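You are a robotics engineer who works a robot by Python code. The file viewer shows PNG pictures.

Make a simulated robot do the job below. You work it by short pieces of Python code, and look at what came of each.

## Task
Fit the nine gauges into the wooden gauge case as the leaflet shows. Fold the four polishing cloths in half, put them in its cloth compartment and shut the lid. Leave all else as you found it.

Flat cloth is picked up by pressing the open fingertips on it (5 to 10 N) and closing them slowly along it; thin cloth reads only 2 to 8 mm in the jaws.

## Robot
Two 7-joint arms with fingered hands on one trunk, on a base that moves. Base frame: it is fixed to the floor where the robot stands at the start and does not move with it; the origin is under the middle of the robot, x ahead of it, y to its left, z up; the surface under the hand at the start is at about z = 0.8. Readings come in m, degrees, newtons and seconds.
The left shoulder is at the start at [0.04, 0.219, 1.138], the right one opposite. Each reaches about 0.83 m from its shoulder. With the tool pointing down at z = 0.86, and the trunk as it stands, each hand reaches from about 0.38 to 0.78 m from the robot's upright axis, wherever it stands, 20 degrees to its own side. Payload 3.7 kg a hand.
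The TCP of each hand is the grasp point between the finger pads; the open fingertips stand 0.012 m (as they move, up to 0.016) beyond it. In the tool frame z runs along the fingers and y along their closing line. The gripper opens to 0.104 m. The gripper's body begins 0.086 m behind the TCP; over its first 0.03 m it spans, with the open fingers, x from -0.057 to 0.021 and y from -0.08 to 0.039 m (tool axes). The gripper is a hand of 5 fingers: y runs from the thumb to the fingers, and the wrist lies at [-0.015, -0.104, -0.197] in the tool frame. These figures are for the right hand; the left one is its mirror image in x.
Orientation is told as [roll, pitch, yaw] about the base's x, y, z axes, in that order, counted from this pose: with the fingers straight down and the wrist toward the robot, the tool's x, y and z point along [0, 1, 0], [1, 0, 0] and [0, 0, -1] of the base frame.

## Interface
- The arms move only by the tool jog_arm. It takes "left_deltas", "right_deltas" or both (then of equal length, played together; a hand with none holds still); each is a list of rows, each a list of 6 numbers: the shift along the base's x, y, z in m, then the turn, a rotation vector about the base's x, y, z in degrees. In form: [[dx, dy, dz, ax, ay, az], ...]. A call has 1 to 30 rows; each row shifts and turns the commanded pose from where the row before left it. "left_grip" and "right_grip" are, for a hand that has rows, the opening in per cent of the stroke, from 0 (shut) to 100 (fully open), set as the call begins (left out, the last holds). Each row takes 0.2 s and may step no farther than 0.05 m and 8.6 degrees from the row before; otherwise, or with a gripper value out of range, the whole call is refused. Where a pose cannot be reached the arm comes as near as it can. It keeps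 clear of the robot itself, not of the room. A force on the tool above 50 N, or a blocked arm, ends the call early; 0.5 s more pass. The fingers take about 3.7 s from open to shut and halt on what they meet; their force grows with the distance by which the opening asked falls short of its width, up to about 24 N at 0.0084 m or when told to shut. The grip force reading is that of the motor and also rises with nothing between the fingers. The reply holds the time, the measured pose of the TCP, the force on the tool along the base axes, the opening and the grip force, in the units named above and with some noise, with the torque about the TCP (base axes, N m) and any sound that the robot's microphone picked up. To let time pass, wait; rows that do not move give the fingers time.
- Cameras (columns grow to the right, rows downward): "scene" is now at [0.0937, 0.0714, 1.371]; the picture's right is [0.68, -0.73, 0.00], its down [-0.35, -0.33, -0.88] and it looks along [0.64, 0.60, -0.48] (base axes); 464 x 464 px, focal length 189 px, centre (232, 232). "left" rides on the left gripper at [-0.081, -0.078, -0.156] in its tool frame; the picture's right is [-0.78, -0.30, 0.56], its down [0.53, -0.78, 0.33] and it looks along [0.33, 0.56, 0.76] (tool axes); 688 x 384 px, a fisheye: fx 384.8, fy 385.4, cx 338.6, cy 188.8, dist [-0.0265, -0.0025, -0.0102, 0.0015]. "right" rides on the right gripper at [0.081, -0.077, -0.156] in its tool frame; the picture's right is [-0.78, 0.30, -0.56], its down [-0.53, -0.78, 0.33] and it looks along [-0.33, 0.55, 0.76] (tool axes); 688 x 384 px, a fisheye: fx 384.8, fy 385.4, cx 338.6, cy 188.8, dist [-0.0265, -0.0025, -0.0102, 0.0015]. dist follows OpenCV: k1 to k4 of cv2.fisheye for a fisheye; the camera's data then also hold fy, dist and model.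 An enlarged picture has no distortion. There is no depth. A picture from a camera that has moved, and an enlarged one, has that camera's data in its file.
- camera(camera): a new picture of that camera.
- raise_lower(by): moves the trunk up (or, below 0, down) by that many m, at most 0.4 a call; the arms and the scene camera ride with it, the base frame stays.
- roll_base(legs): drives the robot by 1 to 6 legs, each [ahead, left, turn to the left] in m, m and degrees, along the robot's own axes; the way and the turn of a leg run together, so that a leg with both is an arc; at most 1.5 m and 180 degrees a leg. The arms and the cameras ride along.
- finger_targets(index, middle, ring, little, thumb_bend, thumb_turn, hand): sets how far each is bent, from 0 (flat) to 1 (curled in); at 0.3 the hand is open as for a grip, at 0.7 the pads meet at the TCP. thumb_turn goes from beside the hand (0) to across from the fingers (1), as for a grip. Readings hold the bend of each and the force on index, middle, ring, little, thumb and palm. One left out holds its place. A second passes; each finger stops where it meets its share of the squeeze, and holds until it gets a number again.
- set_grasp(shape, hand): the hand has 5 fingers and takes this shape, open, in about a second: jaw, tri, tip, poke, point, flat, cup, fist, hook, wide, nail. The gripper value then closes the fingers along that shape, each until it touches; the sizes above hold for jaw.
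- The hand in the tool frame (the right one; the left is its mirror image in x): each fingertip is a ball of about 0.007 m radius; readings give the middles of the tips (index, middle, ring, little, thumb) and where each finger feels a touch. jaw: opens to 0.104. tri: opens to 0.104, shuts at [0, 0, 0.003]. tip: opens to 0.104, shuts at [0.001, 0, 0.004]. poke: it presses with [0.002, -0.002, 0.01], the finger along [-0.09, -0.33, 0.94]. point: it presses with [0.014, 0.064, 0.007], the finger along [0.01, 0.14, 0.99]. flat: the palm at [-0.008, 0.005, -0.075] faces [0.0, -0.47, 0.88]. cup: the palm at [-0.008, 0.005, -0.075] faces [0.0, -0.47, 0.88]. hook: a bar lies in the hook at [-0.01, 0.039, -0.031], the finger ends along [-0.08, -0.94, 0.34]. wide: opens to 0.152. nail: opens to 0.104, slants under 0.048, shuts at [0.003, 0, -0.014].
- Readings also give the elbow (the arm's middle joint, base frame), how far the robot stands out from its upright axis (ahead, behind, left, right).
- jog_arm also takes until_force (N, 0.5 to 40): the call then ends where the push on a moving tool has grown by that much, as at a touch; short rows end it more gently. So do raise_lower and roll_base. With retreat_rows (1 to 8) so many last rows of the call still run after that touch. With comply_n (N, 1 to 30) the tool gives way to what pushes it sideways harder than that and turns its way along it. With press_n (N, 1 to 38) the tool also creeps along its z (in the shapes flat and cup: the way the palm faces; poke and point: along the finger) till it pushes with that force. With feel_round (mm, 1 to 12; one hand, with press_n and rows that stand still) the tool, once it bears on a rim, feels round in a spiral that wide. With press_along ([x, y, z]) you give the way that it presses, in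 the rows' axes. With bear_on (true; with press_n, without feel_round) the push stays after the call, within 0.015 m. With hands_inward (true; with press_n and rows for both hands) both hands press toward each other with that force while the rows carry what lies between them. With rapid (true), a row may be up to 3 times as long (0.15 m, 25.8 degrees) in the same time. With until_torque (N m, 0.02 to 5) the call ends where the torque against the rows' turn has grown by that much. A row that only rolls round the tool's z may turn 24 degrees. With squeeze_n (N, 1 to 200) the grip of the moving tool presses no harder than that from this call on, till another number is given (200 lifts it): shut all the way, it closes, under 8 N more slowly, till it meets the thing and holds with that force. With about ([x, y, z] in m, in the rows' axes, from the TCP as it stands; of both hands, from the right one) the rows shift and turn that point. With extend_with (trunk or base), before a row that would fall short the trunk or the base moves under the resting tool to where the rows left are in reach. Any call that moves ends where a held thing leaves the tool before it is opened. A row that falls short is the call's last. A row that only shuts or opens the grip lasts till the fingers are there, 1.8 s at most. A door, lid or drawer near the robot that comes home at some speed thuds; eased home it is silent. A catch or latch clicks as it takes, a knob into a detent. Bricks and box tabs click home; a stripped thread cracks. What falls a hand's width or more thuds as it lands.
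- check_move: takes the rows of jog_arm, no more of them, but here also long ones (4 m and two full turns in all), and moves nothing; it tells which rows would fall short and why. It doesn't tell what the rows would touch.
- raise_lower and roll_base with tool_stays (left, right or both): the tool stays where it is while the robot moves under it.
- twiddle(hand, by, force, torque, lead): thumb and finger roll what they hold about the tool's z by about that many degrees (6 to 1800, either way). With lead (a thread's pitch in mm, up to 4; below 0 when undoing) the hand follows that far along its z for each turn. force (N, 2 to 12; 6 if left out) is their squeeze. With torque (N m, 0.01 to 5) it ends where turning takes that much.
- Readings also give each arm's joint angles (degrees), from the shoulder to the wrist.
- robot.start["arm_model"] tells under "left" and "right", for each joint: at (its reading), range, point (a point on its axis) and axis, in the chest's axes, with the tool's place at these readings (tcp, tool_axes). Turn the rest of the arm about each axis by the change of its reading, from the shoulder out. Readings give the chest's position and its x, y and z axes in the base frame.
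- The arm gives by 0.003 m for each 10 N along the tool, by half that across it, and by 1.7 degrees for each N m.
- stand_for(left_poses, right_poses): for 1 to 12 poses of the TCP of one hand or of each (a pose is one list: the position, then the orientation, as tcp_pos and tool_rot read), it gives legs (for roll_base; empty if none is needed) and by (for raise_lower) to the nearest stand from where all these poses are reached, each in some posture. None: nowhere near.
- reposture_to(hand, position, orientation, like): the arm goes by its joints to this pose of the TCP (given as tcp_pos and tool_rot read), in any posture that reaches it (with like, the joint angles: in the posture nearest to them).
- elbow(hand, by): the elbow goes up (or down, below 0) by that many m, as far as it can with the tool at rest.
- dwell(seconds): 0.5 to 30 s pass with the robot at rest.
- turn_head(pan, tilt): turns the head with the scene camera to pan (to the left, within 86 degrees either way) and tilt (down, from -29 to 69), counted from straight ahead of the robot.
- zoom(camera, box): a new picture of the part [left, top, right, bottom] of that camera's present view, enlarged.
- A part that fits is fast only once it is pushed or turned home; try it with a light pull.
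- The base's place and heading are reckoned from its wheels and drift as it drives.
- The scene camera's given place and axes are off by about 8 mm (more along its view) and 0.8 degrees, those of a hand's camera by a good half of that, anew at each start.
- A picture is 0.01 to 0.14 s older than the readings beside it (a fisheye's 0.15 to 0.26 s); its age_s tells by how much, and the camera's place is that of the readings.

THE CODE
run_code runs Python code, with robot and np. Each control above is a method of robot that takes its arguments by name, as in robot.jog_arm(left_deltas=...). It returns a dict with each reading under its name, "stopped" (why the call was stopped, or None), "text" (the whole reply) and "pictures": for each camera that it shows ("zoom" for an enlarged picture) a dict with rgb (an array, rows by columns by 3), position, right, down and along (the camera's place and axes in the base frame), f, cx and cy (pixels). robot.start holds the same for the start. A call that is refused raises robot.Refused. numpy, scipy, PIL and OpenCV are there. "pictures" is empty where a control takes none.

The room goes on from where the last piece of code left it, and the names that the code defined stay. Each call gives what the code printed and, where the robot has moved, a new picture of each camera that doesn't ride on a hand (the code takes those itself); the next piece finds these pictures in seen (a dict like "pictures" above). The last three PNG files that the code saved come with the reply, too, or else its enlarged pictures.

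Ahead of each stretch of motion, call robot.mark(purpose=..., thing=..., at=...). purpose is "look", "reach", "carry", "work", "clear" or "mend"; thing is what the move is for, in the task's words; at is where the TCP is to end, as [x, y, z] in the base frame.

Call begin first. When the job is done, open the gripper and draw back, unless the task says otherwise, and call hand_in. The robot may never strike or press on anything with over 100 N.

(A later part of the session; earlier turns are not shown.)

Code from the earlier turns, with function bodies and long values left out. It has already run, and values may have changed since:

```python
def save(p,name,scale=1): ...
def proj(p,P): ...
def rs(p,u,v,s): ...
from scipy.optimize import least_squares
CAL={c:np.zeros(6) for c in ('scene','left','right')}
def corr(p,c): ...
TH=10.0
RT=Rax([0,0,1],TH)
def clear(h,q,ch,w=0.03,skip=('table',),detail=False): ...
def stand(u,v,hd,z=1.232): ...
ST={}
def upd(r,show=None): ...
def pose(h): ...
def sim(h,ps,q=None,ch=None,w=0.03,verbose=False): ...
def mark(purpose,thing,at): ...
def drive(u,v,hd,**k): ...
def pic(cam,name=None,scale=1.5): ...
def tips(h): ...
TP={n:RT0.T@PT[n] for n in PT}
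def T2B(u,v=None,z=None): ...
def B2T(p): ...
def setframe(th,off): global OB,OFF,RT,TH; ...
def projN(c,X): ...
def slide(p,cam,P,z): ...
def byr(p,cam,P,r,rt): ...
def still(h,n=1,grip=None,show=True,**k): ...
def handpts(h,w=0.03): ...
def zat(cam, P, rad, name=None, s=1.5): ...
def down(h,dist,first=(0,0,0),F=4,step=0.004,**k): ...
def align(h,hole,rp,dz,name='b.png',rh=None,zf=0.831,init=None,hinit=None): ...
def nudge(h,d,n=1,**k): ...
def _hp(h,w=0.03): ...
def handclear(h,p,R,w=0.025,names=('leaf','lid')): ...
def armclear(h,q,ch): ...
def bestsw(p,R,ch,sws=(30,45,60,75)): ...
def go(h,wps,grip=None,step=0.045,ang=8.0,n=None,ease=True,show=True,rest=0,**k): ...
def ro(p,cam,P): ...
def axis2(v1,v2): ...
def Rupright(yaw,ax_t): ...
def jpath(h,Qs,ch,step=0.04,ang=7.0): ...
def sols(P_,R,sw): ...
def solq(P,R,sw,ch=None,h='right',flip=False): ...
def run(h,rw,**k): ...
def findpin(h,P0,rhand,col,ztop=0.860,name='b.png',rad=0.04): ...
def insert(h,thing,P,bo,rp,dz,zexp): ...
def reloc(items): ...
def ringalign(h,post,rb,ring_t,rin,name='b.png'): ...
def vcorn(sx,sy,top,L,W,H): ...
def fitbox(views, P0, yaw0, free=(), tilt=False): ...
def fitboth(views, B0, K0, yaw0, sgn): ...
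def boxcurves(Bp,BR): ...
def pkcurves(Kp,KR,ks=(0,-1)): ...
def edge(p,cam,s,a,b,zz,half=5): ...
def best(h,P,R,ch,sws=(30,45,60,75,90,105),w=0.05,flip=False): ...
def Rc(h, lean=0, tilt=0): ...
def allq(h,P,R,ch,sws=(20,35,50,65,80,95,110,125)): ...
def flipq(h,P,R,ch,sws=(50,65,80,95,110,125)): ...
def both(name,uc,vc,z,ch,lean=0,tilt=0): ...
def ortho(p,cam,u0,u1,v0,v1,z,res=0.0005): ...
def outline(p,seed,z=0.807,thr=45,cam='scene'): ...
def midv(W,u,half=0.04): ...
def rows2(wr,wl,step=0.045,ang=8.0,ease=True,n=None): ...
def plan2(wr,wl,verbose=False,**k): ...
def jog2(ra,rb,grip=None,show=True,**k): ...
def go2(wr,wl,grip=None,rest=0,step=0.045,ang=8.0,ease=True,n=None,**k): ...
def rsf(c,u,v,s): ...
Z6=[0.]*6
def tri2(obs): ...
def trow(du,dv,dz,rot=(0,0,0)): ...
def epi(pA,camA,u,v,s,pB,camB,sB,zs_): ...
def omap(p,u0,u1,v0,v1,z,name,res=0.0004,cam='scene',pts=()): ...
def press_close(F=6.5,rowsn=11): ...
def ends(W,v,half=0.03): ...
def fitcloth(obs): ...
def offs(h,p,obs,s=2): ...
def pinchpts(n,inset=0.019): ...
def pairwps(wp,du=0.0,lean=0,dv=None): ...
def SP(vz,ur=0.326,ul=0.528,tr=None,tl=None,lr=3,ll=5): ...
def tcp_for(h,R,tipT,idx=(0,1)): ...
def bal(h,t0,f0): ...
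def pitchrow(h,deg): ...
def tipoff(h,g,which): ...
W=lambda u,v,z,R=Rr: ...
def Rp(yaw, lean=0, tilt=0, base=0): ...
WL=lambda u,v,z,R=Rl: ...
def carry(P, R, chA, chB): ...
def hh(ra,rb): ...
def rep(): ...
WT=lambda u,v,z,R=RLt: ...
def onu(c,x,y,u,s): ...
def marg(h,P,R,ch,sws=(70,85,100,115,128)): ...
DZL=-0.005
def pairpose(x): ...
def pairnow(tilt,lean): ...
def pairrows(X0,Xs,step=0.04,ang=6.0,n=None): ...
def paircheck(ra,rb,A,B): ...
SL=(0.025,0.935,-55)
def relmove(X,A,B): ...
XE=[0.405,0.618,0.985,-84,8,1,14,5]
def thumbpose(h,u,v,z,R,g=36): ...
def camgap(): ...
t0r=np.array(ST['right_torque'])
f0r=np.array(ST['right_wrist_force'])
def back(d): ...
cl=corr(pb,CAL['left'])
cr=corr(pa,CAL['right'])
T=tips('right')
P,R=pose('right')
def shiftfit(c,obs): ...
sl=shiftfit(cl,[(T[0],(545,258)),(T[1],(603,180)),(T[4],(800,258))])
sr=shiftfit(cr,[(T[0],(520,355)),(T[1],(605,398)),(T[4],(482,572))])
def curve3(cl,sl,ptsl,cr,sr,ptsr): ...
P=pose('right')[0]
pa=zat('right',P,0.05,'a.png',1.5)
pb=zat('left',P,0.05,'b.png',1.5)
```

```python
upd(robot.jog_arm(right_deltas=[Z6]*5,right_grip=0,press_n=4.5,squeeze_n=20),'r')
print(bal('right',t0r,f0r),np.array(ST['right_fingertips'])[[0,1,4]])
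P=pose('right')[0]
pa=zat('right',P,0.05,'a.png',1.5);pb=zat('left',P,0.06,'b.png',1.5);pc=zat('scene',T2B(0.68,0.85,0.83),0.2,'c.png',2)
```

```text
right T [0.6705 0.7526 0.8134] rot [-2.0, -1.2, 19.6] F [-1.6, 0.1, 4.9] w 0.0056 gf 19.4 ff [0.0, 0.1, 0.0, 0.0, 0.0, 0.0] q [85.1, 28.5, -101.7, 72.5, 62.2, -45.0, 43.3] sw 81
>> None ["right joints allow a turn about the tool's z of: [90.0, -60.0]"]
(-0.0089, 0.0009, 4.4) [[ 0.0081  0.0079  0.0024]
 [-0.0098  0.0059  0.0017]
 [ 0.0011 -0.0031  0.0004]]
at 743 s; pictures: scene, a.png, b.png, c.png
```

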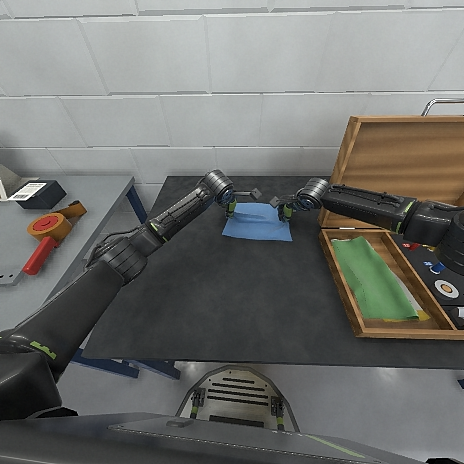

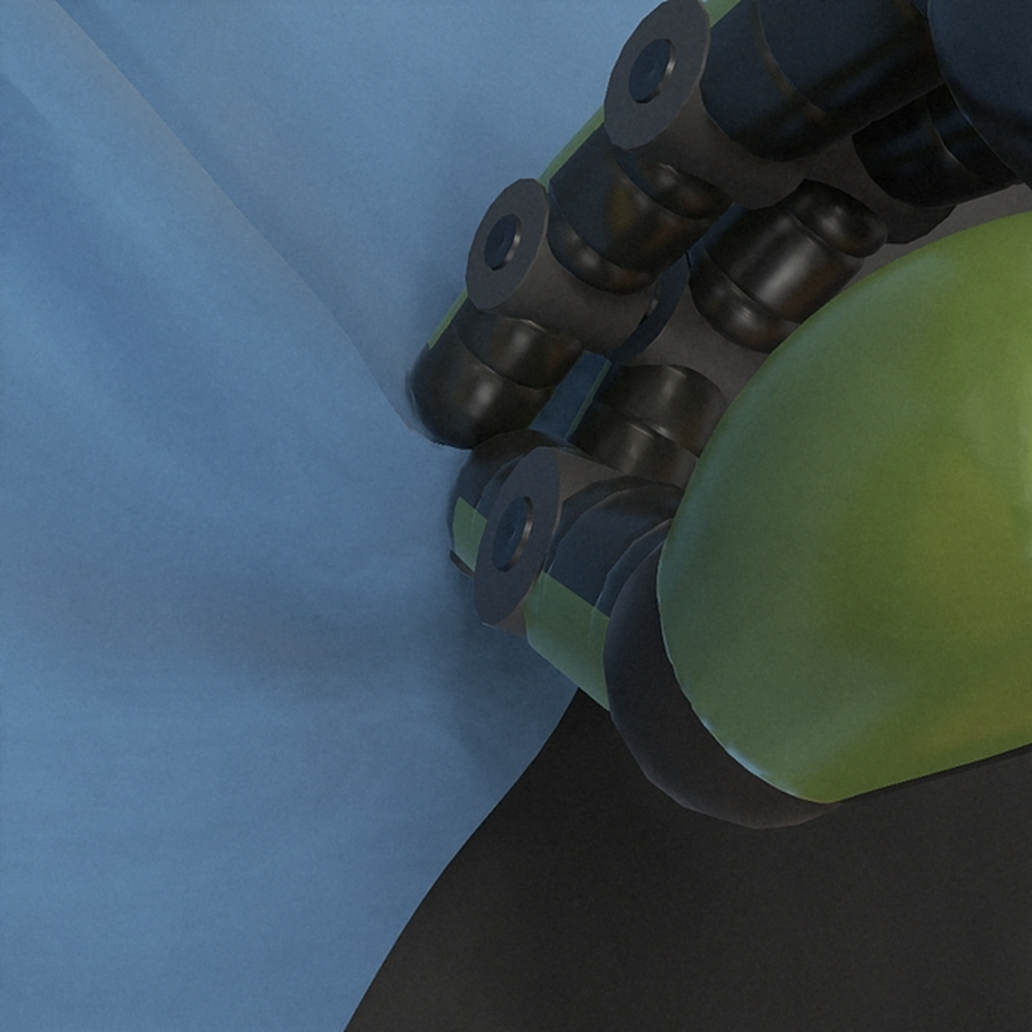

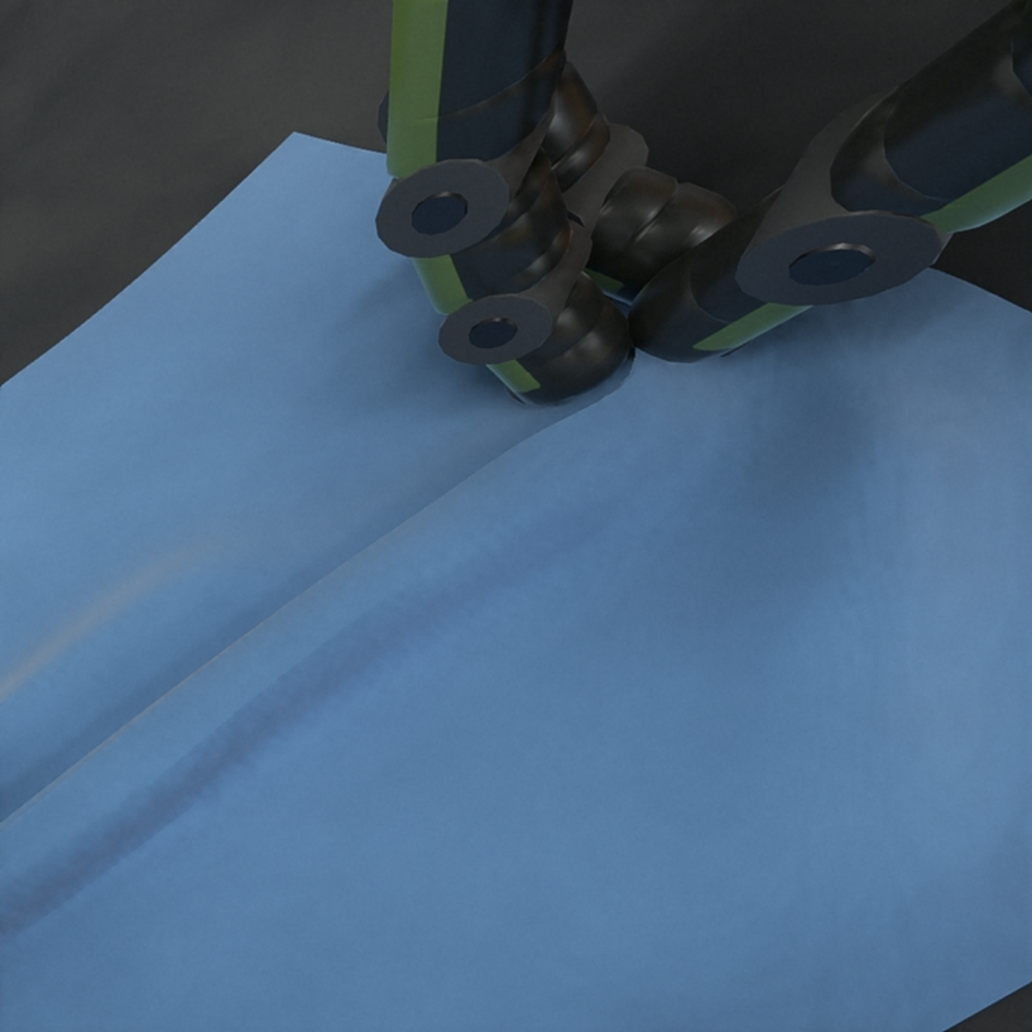

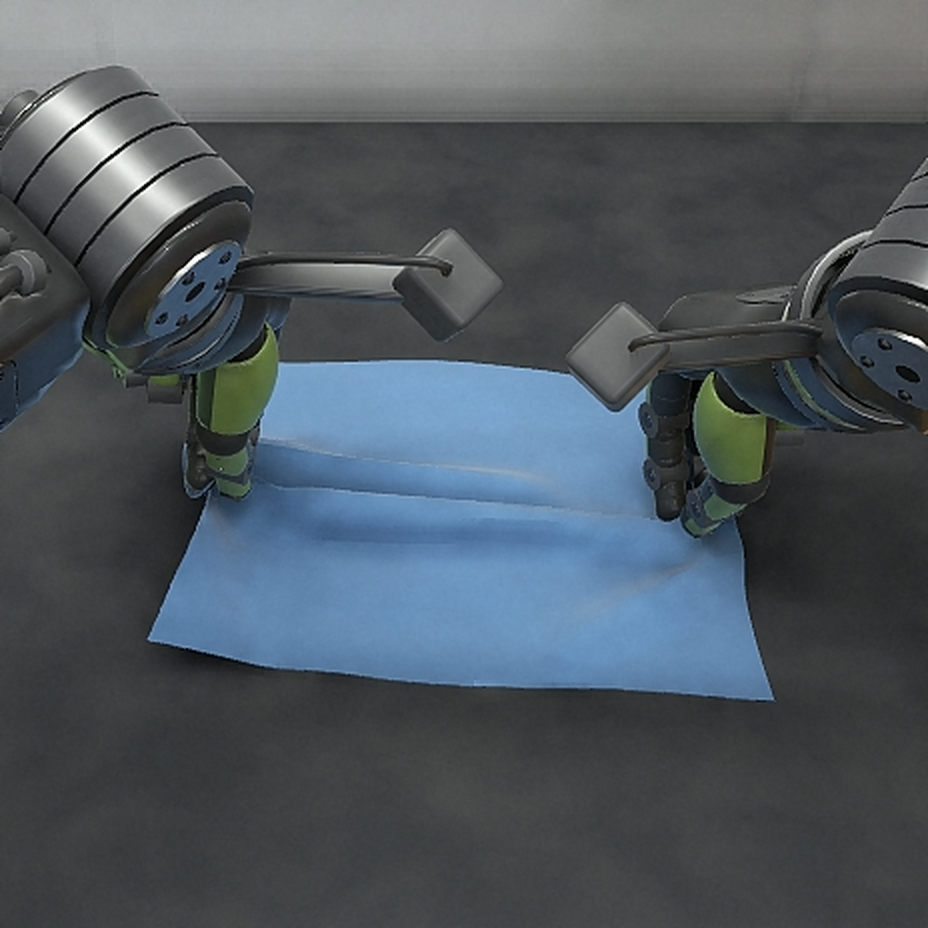

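```python
mark('carry','blue polishing cloth',T2B(0.674,0.752,0.85))
upd(robot.jog_arm(right_deltas=[trow(0.0005,0,0.005)]+[trow(0.001,0,0.008)]*4,left_deltas=[trow(0,0,0.002)]+[trow(-0.001,0,0.005)]*4),'rl')
P=pose('right')[0]
pa=zat('right',P,0.08,'a.png',1.5);pb=zat('left',P,0.09,'b.png',1.5);pc=zat('scene',T2B(0.68,0.85,0.83),0.2,'c.png',2)
```

```text
right T [0.6743 0.7519 0.8475] rot [-2.1, -1.0, 19.7] F [-0.7, -0.7, 0.3] w 0.002 gf 19.9 ff [0.1, 0.0, 0.0, 0.0, 0.0, 0.1] q [88.0, 28.9, -99.8, 73.2, 65.4, -48.5, 40.5] sw 82
left T [0.6765 0.9566 0.8412] rot [1.0, 0.7, -0.5] F [0.0, 0.2, 0.4] w 0.0 gf 22.2 ff [0.1, 0.1, 0.0, 0.0, 0.0, 0.0] q [61.4, 13.6, -53.3, 72.0, 30.1, -77.3, 37.9] sw 129
>> None ["left joints allow a turn about the tool's z of: [70.0, -70.0]", "right joints allow a turn about the tool's z of: [90.0, -60.0]"]
at 745 s; pictures: scene, a.png, b.png, c.png
```

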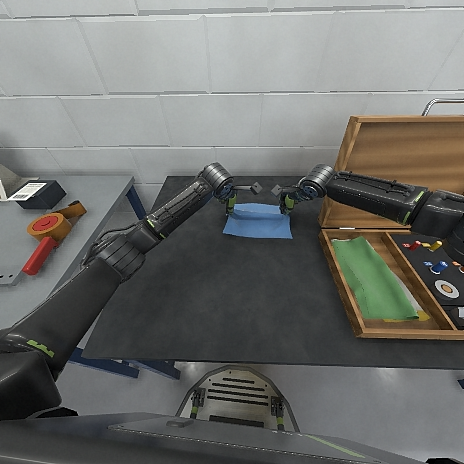

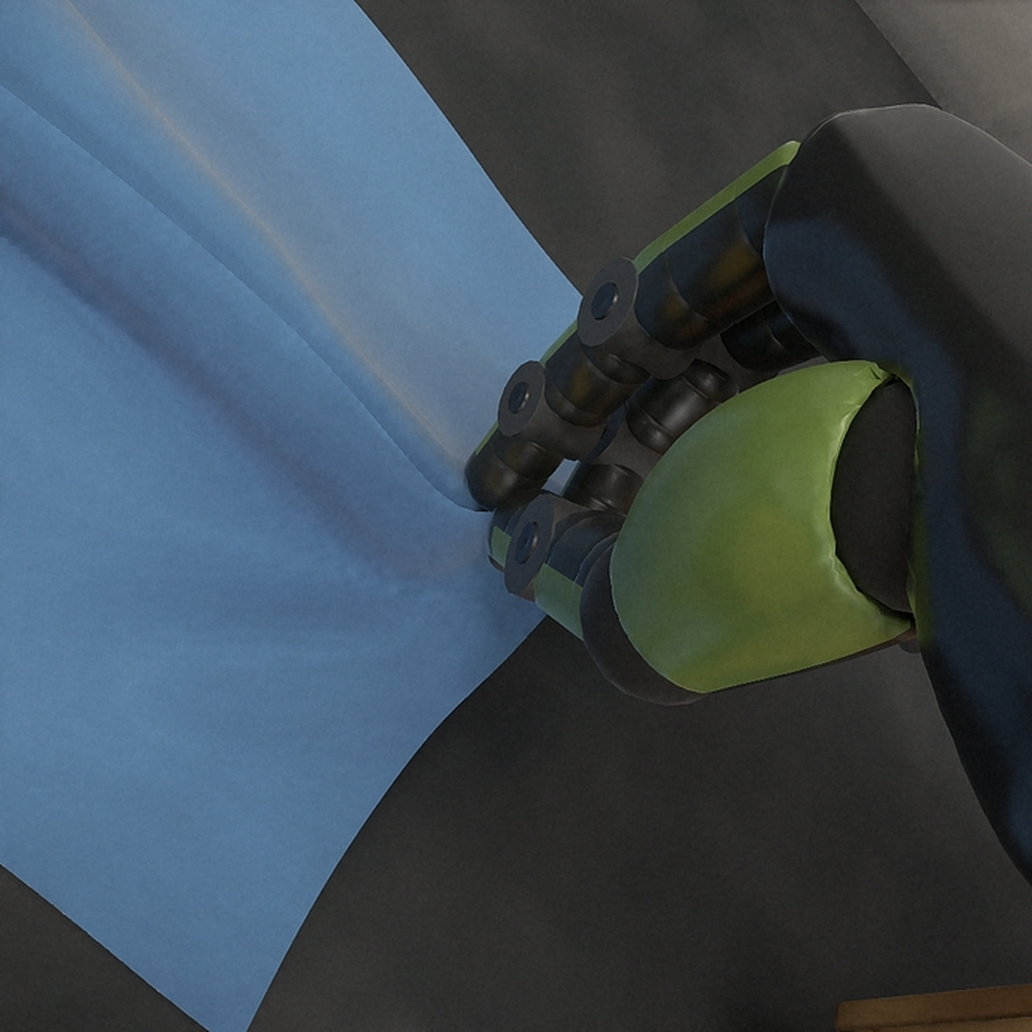

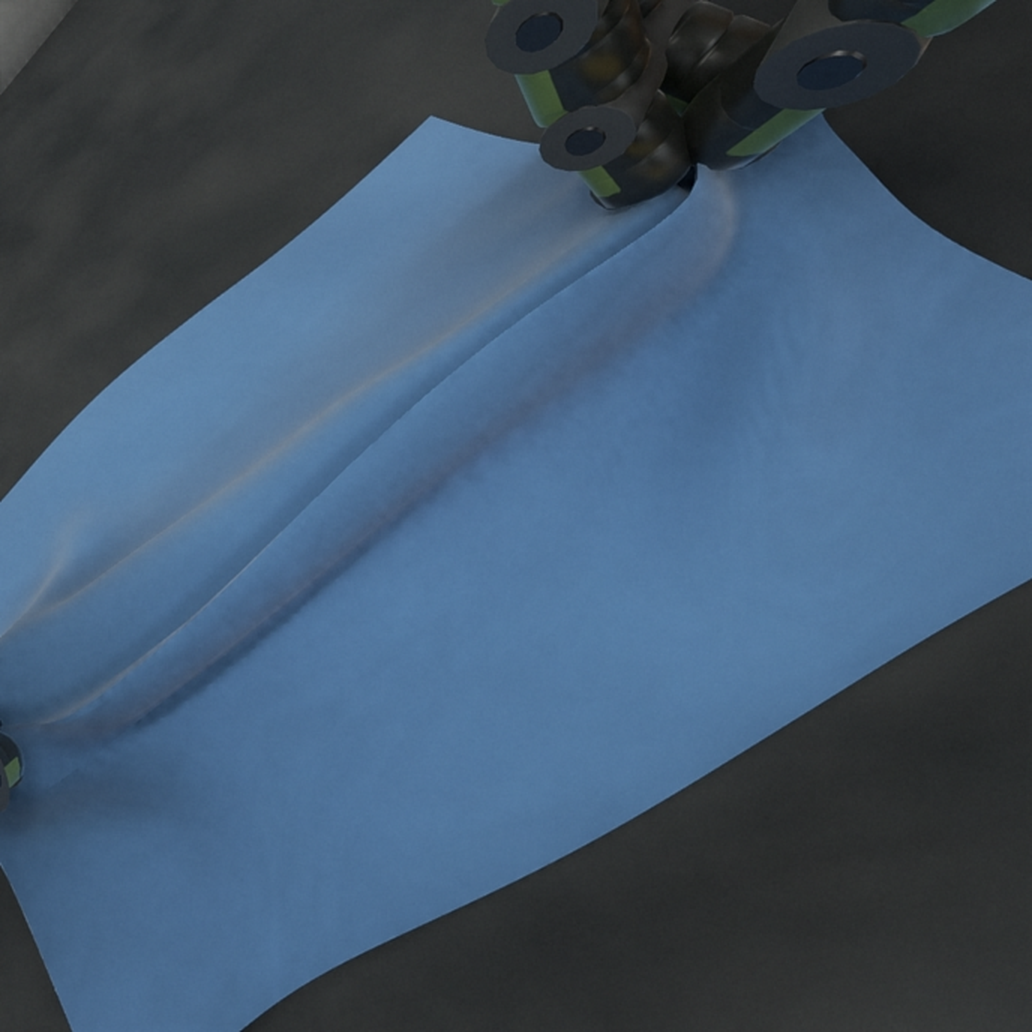

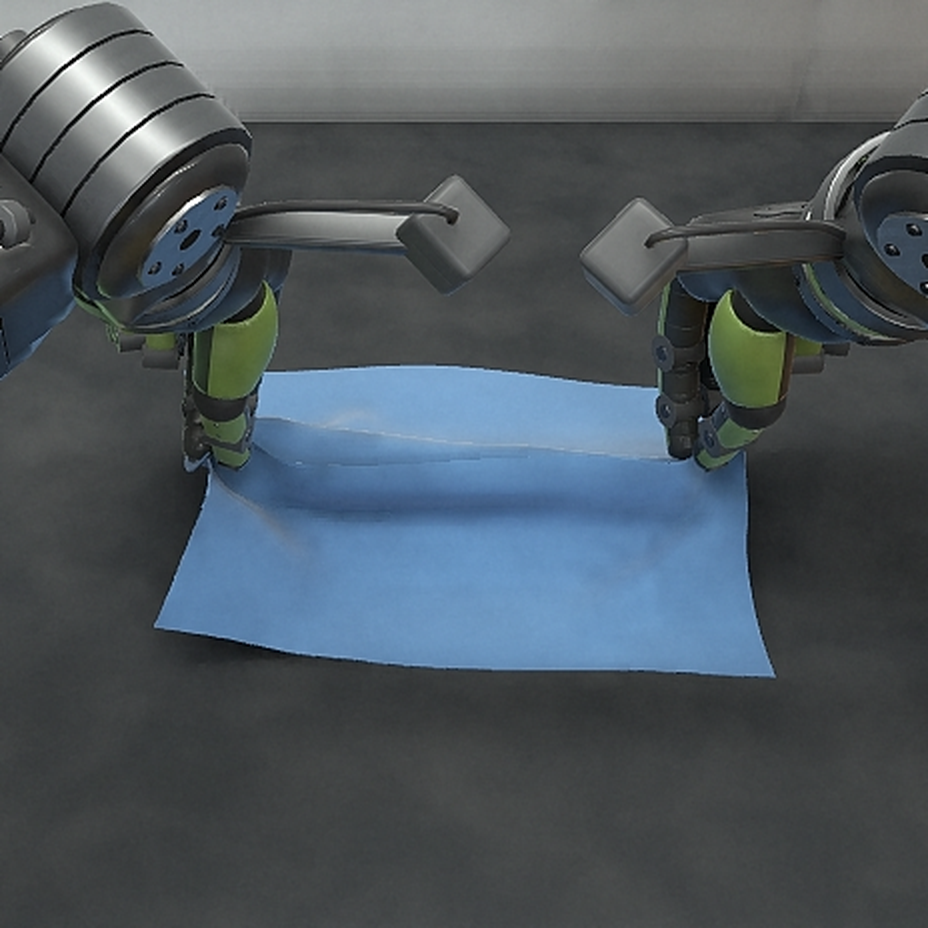

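```python
c,hd,s=pairnow(0,0);print(c,hd,s);SPC=0.204
X0=[c[0],c[1],c[2],hd,0,-0.5,12,8]
Xs=[[c[0]-0.003,c[1],0.90,hd,0,-0.5,12,8],[c[0]-0.008,c[1],0.975,hd,0,0,12,7]]
ra,rb,A,B=pairrows(X0,Xs,step=0.025);paircheck(ra,rb,A,B)
mark('carry','blue polishing cloth',A[-1][0])
jog2(ra+[Z6],rb+[Z6])
pa=pic('right','a.png',2);pb=pic('left','b.png',2);pc=zat('scene',T2B(0.68,0.85,0.92),0.2,'c.png',2)
```

```text
[0.6754 0.8542 0.8468] -0.6345048564465658 0.20478229903973627
sim worst (np.float64(0.039), 'lid/hand', 5) err 0.0002 end q [ 99.  30. -94.  75.  78. -61.  33.] sw 86 rows 7
sim worst (np.float64(0.118), 'table/arm', 0) err 0.0001 end q [ 72.  13. -49.  77.  36. -91.  38.] sw 130 rows 7
hands 0.004
every row is in reach
right T [0.6671 0.7517 0.9752] rot [0.1, -0.2, 20.2] F [-0.8, -0.2, 0.6] w 0.002 gf 20.1 ff [0.1, 0.0, 0.1, 0.0, 0.1, 0.1] q [99.4, 30.8, -94.1, 74.6, 78.4, -60.3, 32.8] sw 86
left T [0.6686 0.9563 0.9698] rot [-0.2, 0.5, 0.8] F [0.0, 0.0, 0.4] w 0.0 gf 21.5 ff [0.0, 0.0, 0.0, 0.0, 0.1, 0.0] q [72.8, 12.9, -48.4, 75.8, 36.1, -91.6, 37.9] sw 130
>> None ["left joints allow a turn about the tool's z of: [80.0, -80.0]", "right joints allow a turn about the tool's z of: [100.0, -60.0]"]
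at 748 s; pictures: scene, a.png, b.png, c.png
```

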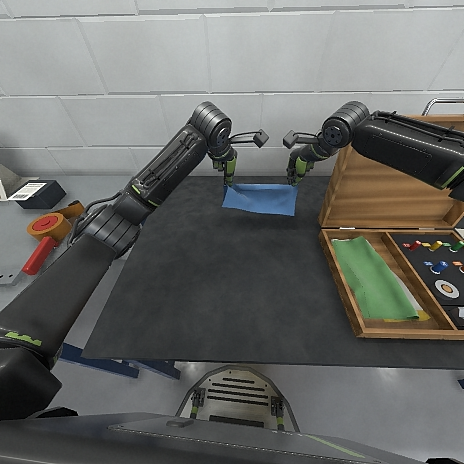

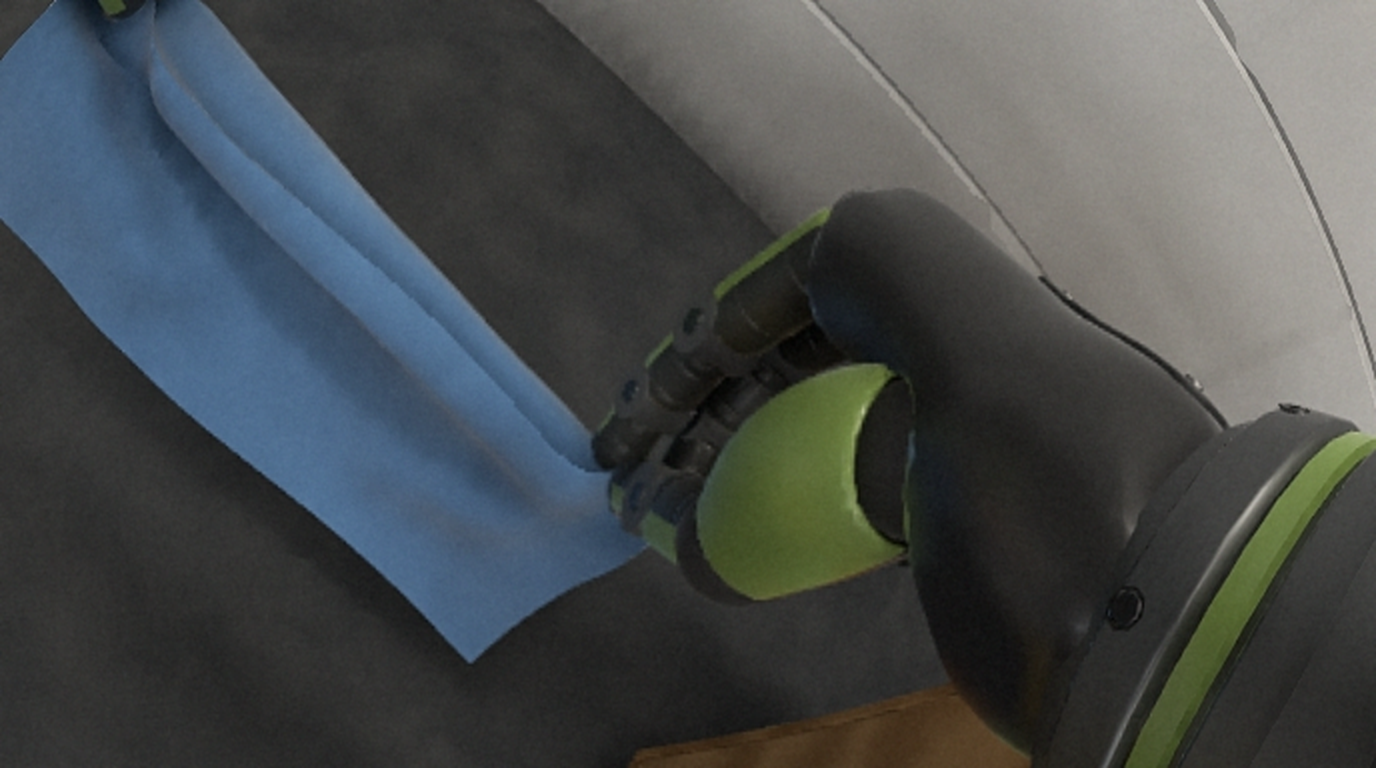

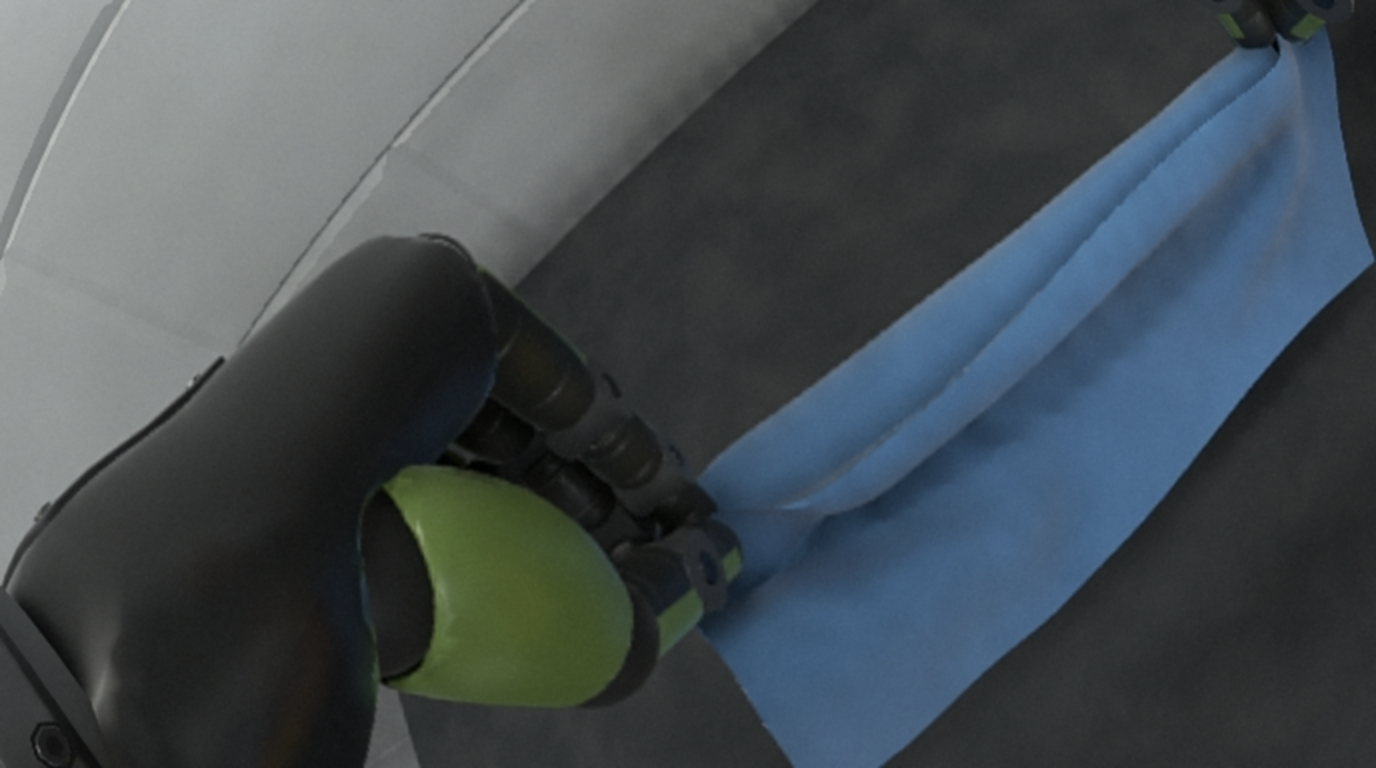

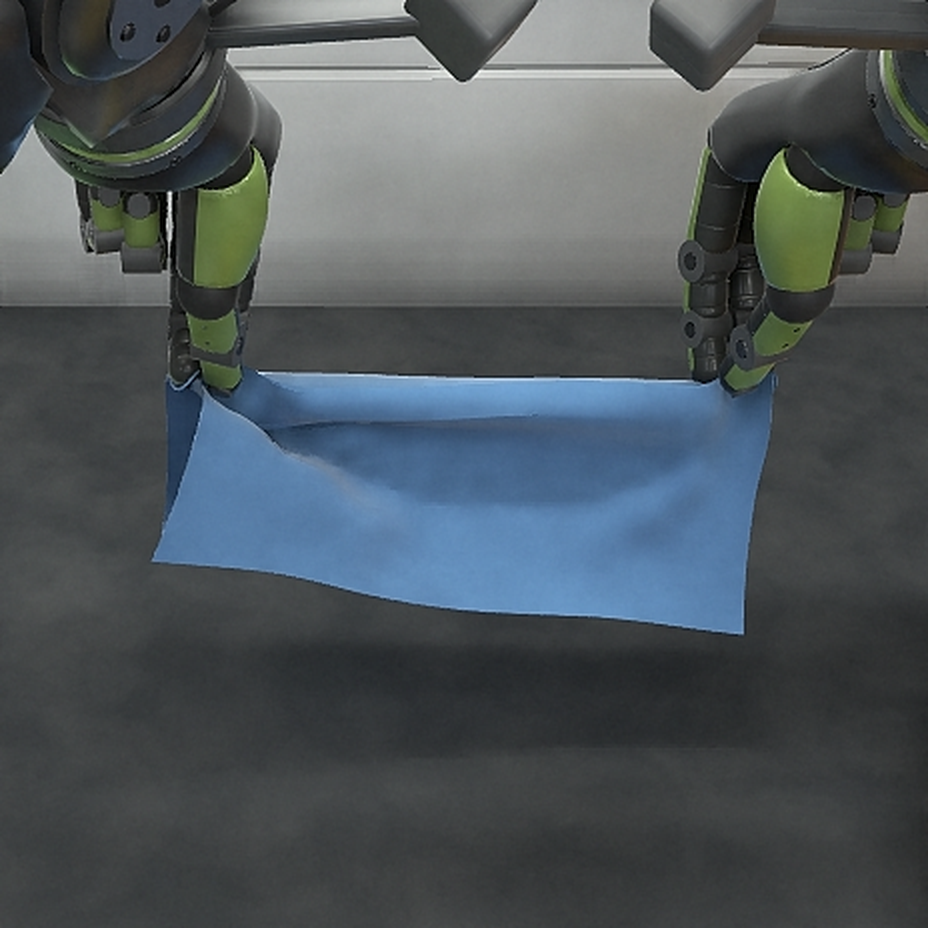

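```python
print('NR',tri2([(pc,'scene',744,633,2),(pa,'right',471,662,2)]),tri2([(pc,'scene',744,633,2),(pa,'right',471,662,2),(pb,'left',1373,262,2)]))
c=corr(pc,CAL['scene'])
for uu in (0.62,0.635,0.65,0.665):
    o,d=rs(c,153,560,2);o=B2T(o);d=RT.T@d;t=(uu-o[0])/d[0];X=o+t*d
    o2,d2=rs(c,200,385,2);o2=B2T(o2);d2=RT.T@d2;t=(0.665-o2[0])/d2[0];Y=o2+t*d2
    print(uu,X.round(4),Y.round(4),np.linalg.norm(X-Y).round(4))
o2,d2=rs(c,775,378,2);o2=B2T(o2);d2=RT.T@d2;t=(0.667-o2[0])/d2[0];print(o2+t*d2)
x,y,h0=ST['robot x, y, heading'];b=B2T([x,y,0]);SN=(b[0],b[1],h0-TH);print(SN,SL,XE)
cc,hd,s=pairnow(0,0);print(cc,hd,s)
```

```text
NR (array([0.6252, 0.737 , 0.8776]), np.float64(0.3)) (array([0.6228, 0.7386, 0.8778]), np.float64(10.4))
0.62 [0.62   0.979  0.9197] [0.665  0.9606 0.9703] 0.0701
0.635 [0.635  0.9805 0.9071] [0.665  0.9606 0.9703] 0.0727
0.65 [0.65   0.9821 0.8945] [0.665  0.9606 0.9703] 0.0802
0.665 [0.665  0.9836 0.8819] [0.665  0.9606 0.9703] 0.0914
[0.667  0.7385 0.9725]
(np.float64(0.03378129338837842), np.float64(0.9311968904227287), np.float64(-3.9041761128154118)) (0.025, 0.935, -55) [0.405, 0.618, 0.985, -84, 8, 1, 14, 5]
[0.6678 0.854  0.975 ] -0.43258810571104384 0.2046813376934987
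at 748 s; pictures: none, as the robot has not moved
```

```python
DZL0=DZL
cc,hd,s=pairnow(0,0)
SPC=0.2027;DZL=-0.032
XE=[0.405,0.625,0.985,-84,8,1,13,5]
XN=relmove(XE,SL,SN);print(np.round(XN,3))
X0=[cc[0],cc[1],cc[2],hd,0,0,12,7]
ra,rb,A,B=pairrows(X0,[XN],step=0.03);paircheck(ra,rb,A,B)
print([round(np.linalg.norm(a[0]-b[0]),4) for a,b in zip(A,B)],hh(A,B))
qr=sim('right',A);ql=sim('left',B)
for hd_ in np.linspace(-4,-57,8):
    ch=stand(0.03,0.933,hd_,ST['chest position'][2]);print(round(hd_),clear('right',qr,ch),clear('left',ql,ch))
```

```text
[  0.514   1.032   0.985 -32.904   8.      1.     13.      5.   ]
sim worst (np.float64(0.051), 'lid/hand', 0) err 0.0 end q [108.   9. -93. 104.  79. -94. 111.] sw 76 rows 11
sim worst (np.float64(0.148), 'table/arm', 8) err 0.0001 end q [ 60.  42. -36.  98.  66. -95.   4.] sw 128 rows 11
hands 0.011
every row is in reach
[np.float64(0.2047), np.float64(0.2046), np.float64(0.2045), np.float64(0.2045), np.float64(0.2045), np.float64(0.2045), np.float64(0.2046), np.float64(0.2047), np.float64(0.2049), np.float64(0.2051), np.float64(0.2052)] [np.float64(0.011), np.float64(0.011), np.float64(0.011), np.float64(0.011), np.float64(0.012), np.float64(0.012), np.float64(0.013), np.float64(0.014), np.float64(0.014), np.float64(0.016), np.float64(0.016)]
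sim worst (np.float64(0.051), 'lid/hand', 0) err 0.0 end q [108.   9. -93. 104.  79. -94. 111.] sw 76 rows 11
sim worst (np.float64(0.148), 'table/arm', 8) err 0.0001 end q [ 60.  42. -36.  98.  66. -95.   4.] sw 128 rows 11
-4 (np.float64(0.24868526100102245), 'lid/arm') (np.float64(0.15143109116095388), 'table/arm')
-12 (np.float64(0.24327847382034784), 'lid/hand') (np.float64(0.14674355021982935), 'table/arm')
-19 (np.float64(0.21450966347888342), 'lid/hand') (np.float64(0.14672980794286458), 'table/arm')
-27 (np.float64(0.1929618280945711), 'lid/hand') (np.float64(0.14672980794286458), 'table/arm')
-34 (np.float64(0.19188381915298489), 'lid/hand') (np.float64(0.13188874995387864), 'lid/hand')
-42 (np.float64(0.21529955664677533), 'lid/hand') (np.float64(0.0702043951087992), 'lid/hand')
-49 (np.float64(0.25217232249161076), 'lid/hand') (np.float64(0.028587581902655434), 'lid/hand')
-57 (np.float64(0.27090793815766673), 'lid/hand') (np.float64(0.06727761937044603), 'lid/hand')
at 748 s; pictures: scene
```

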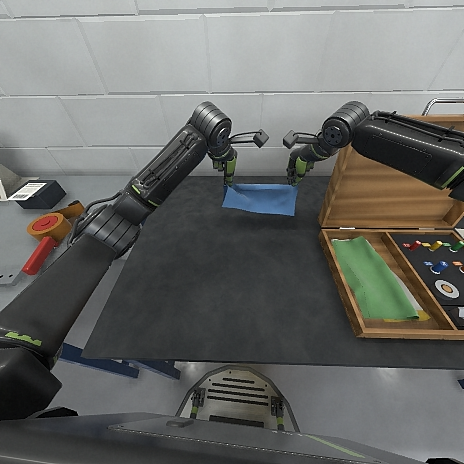

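```python
XE=[0.397,0.628,0.985,-84,8,1,13,5];SPC=0.2022
XN=relmove(XE,SL,SN)
ra,rb,A,B=pairrows(X0,[XN],step=0.03);print(min(hh(A,B)))
mark('carry','blue polishing cloth',T2B(0.30,0.62,0.985))
jog2(ra,rb)
print(ST['right_width'],ST['left_width'])
drive(*SL)
pa=robot.zoom(camera='scene',box=[150,120,350,320])['pictures']['zoom'];save(pa,'a.png',2)
c=corr(pa,CAL['scene'])
for k in ['postB','postS','caseFL','divF','caseBL','leafUL','lidTRi']:
    print(k,(np.array(proj(c,T2B(*TP[k])))*2).round())
pb=pic('right','b.png',2);pc=pic('left','c.png',2)
```

```text
0.011
right T [0.4507 0.9443 0.985 ] rot [2.6, 7.6, -10.5] F [-0.5, -0.5, 0.4] w 0.0017 gf 19.7 ff [0.1, 0.0, 0.0, 0.1, 0.0, 0.1] q [109.1, 10.1, -93.4, 106.6, 79.6, -93.2, 111.9] sw 75
left T [0.5611 1.1141 0.9526] rot [0.6, 7.6, -29.0] F [-0.1, -0.8, 0.8] w 0.0 gf 21.8 ff [0.1, 0.0, 0.0, 0.0, 0.1, 0.0] q [59.4, 41.6, -35.3, 100.9, 65.6, -95.5, 6.4] sw 129
>> None ["left joints allow a turn about the tool's z of: [100.0, -180.0]", "right joints allow a turn about the tool's z of: [100.0, -240.0]"]
0.0017 0.0
base [0.0241 0.9373] -53.60417611281541 t 753.7
postB [593. 351.]
postS [512. 420.]
caseFL [395. 720.]
divF [581. 517.]
caseBL [ 89. 470.]
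leafUL [503. -21.]
lidTRi [ 406. -151.]
at 754 s; pictures: scene, a.png, b.png, c.png
```

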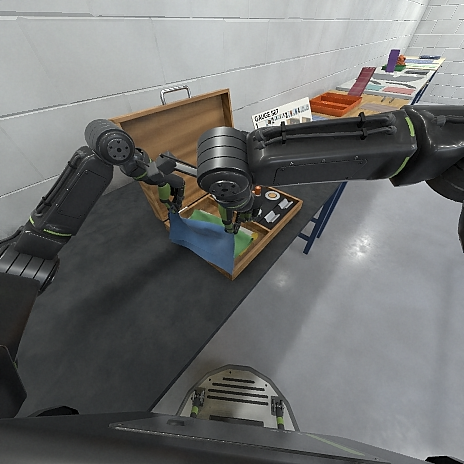

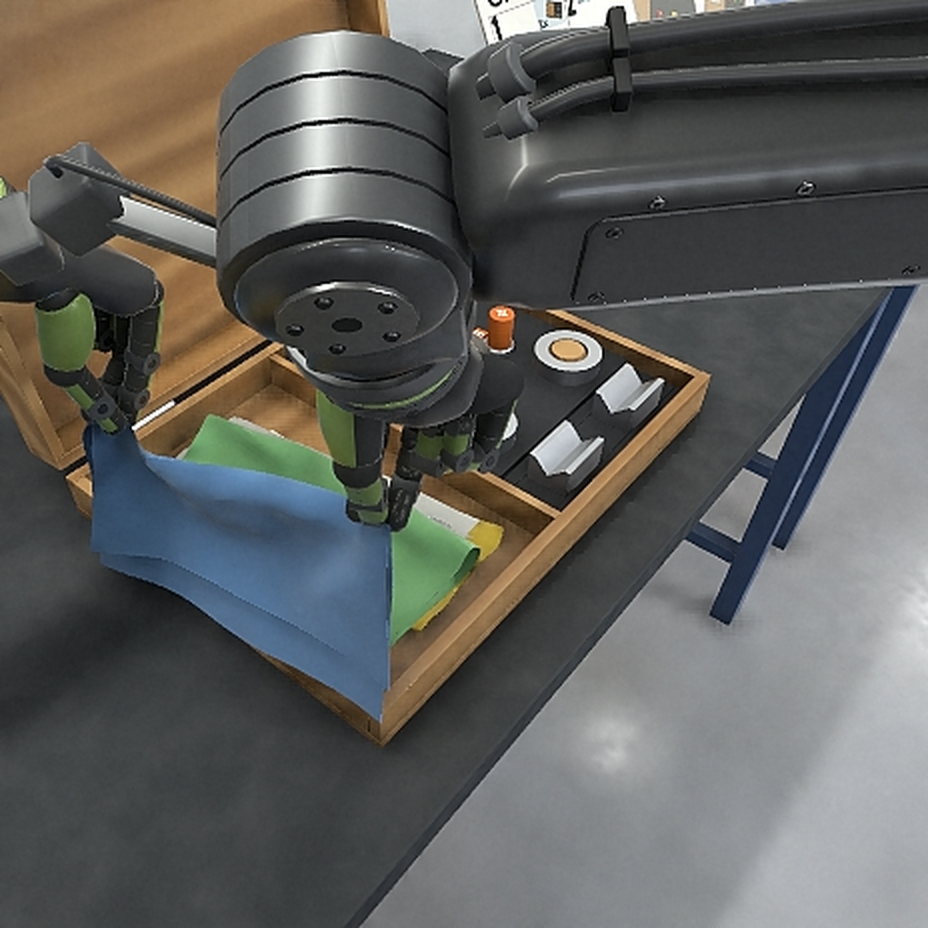

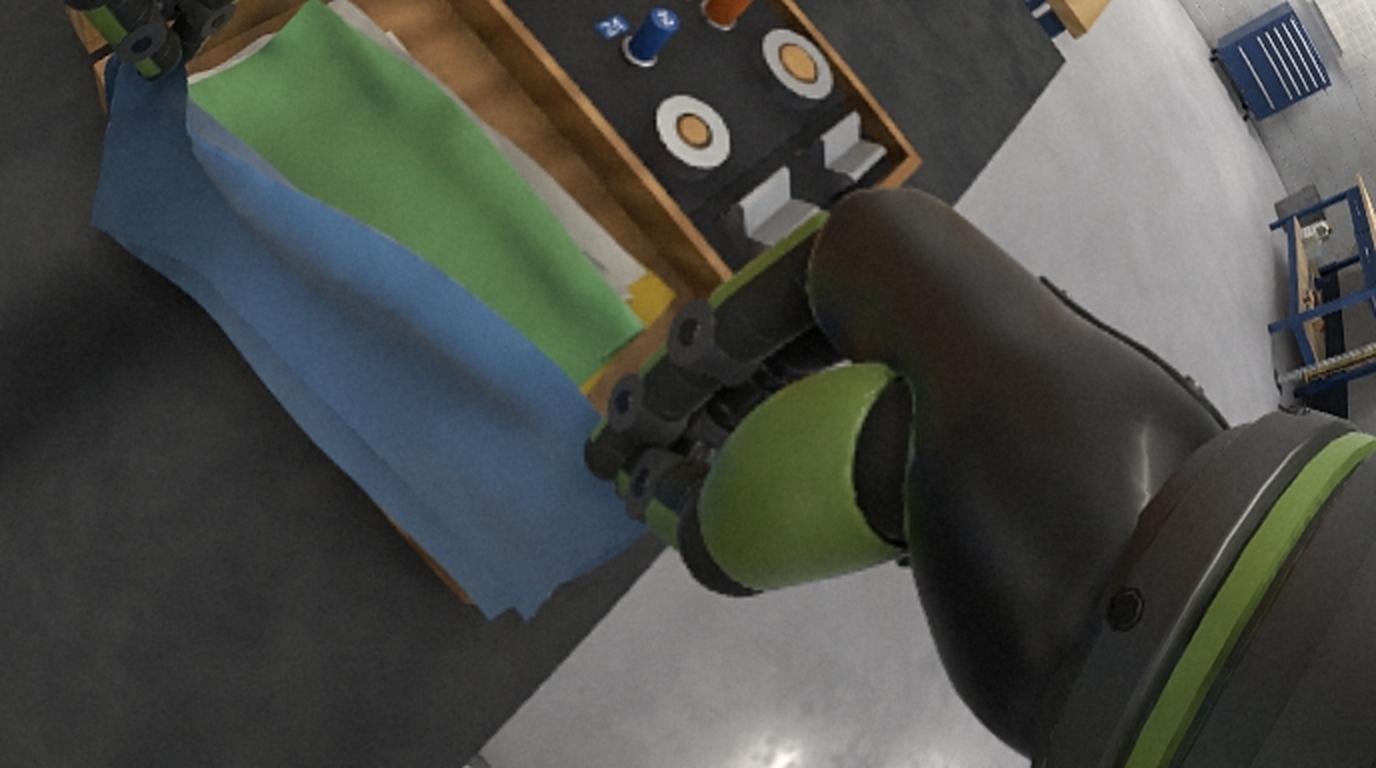

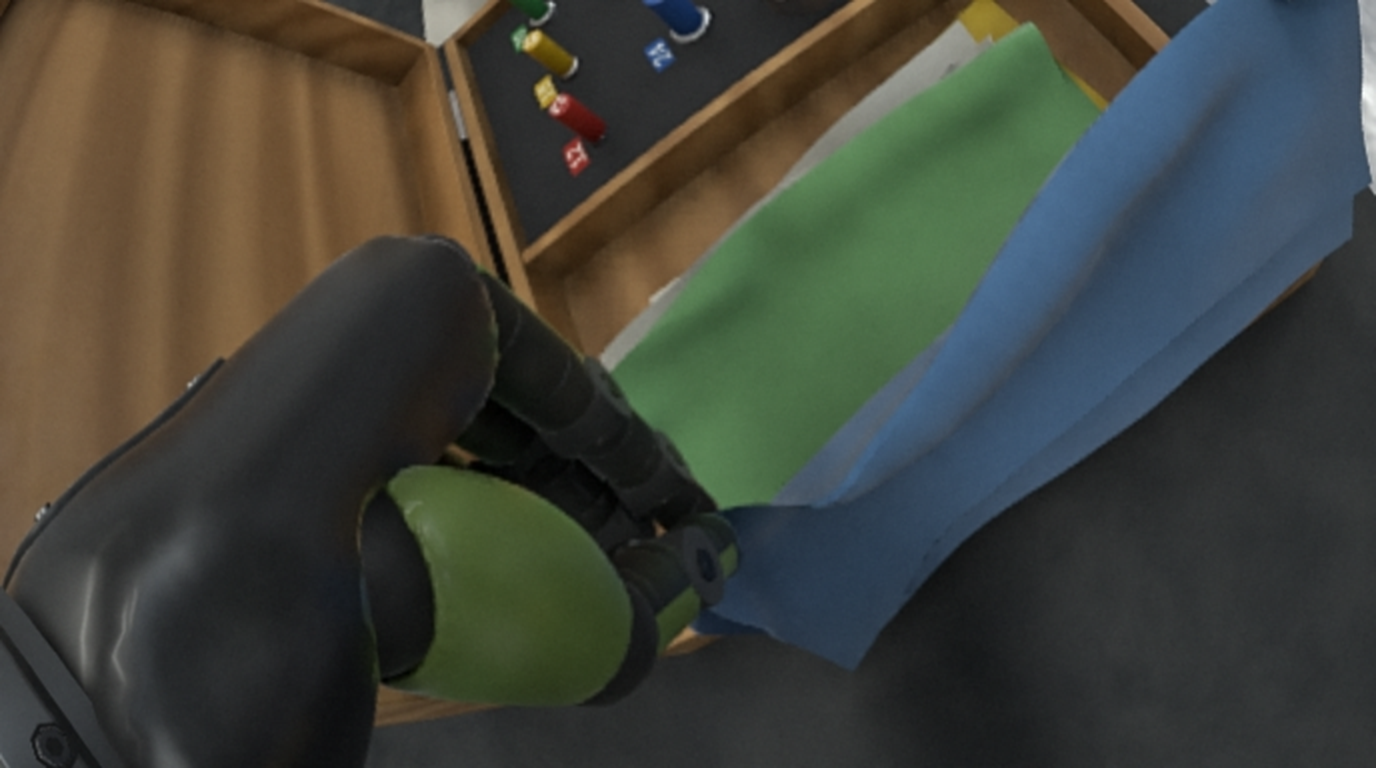

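```python
reloc([('postB','scene',pa,568,350,2),('divF','scene',pa,553,519,2),((0.2753,0.2142,0.843),'scene',pa,711,376,2),('caseBL','scene',pa,66,480,2)])
print('NR',tri2([(pa,'scene',388,688,2),(pb,'right',527,620,2)]),tri2([(pa,'scene',388,688,2),(pb,'right',527,620,2),(pc,'left',1372,183,2)]))
print('FR',tri2([(pa,'scene',381,722,2),(pb,'right',490,619,2)]),tri2([(pa,'scene',381,722,2),(pb,'right',490,619,2),(pc,'left',1352,237,2)]))
print('NL',tri2([(pa,'scene',91,551,2),(pb,'right',92,223,2)]),tri2([(pa,'scene',91,551,2),(pb,'right',92,223,2),(pc,'left',855,668,2)]))
print(B2T(pose('right')[0]),B2T(pose('left')[0]),pairnow(0,0))
zat('right',(pose('right')[0]+pose('left')[0])/2-[0,0,0.06],0.15,'a.png',1.5);zat('scene',(pose('right')[0]+pose('left')[0])/2-[0,0,0.06],0.17,'b.png',2);
```

```text
frame [10.3022  0.0324  0.0255] was 8.804176112815412 [0.008  0.0184] res mm [0.7 4.  1.  2.7]
base [0.0234 0.9338] -55.10215525422785
NR (array([0.2712, 0.6432, 0.8852]), np.float64(0.8)) (array([0.2716, 0.6439, 0.8822]), np.float64(5.3))
FR (array([0.2737, 0.647 , 0.8496]), np.float64(0.7)) (array([0.274 , 0.648 , 0.8482]), np.float64(4.1))
NL (array([0.5054, 0.6801, 0.8603]), np.float64(0.5)) (array([0.5027, 0.6824, 0.8652]), np.float64(4.2))
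[0.2983 0.6169 0.985 ] [0.4995 0.6392 0.9528] (array([0.3989, 0.6281, 0.9849]), np.float64(-83.67613415672547), np.float64(0.20236022336417797))
at 754 s; pictures: a.png, b.png
```

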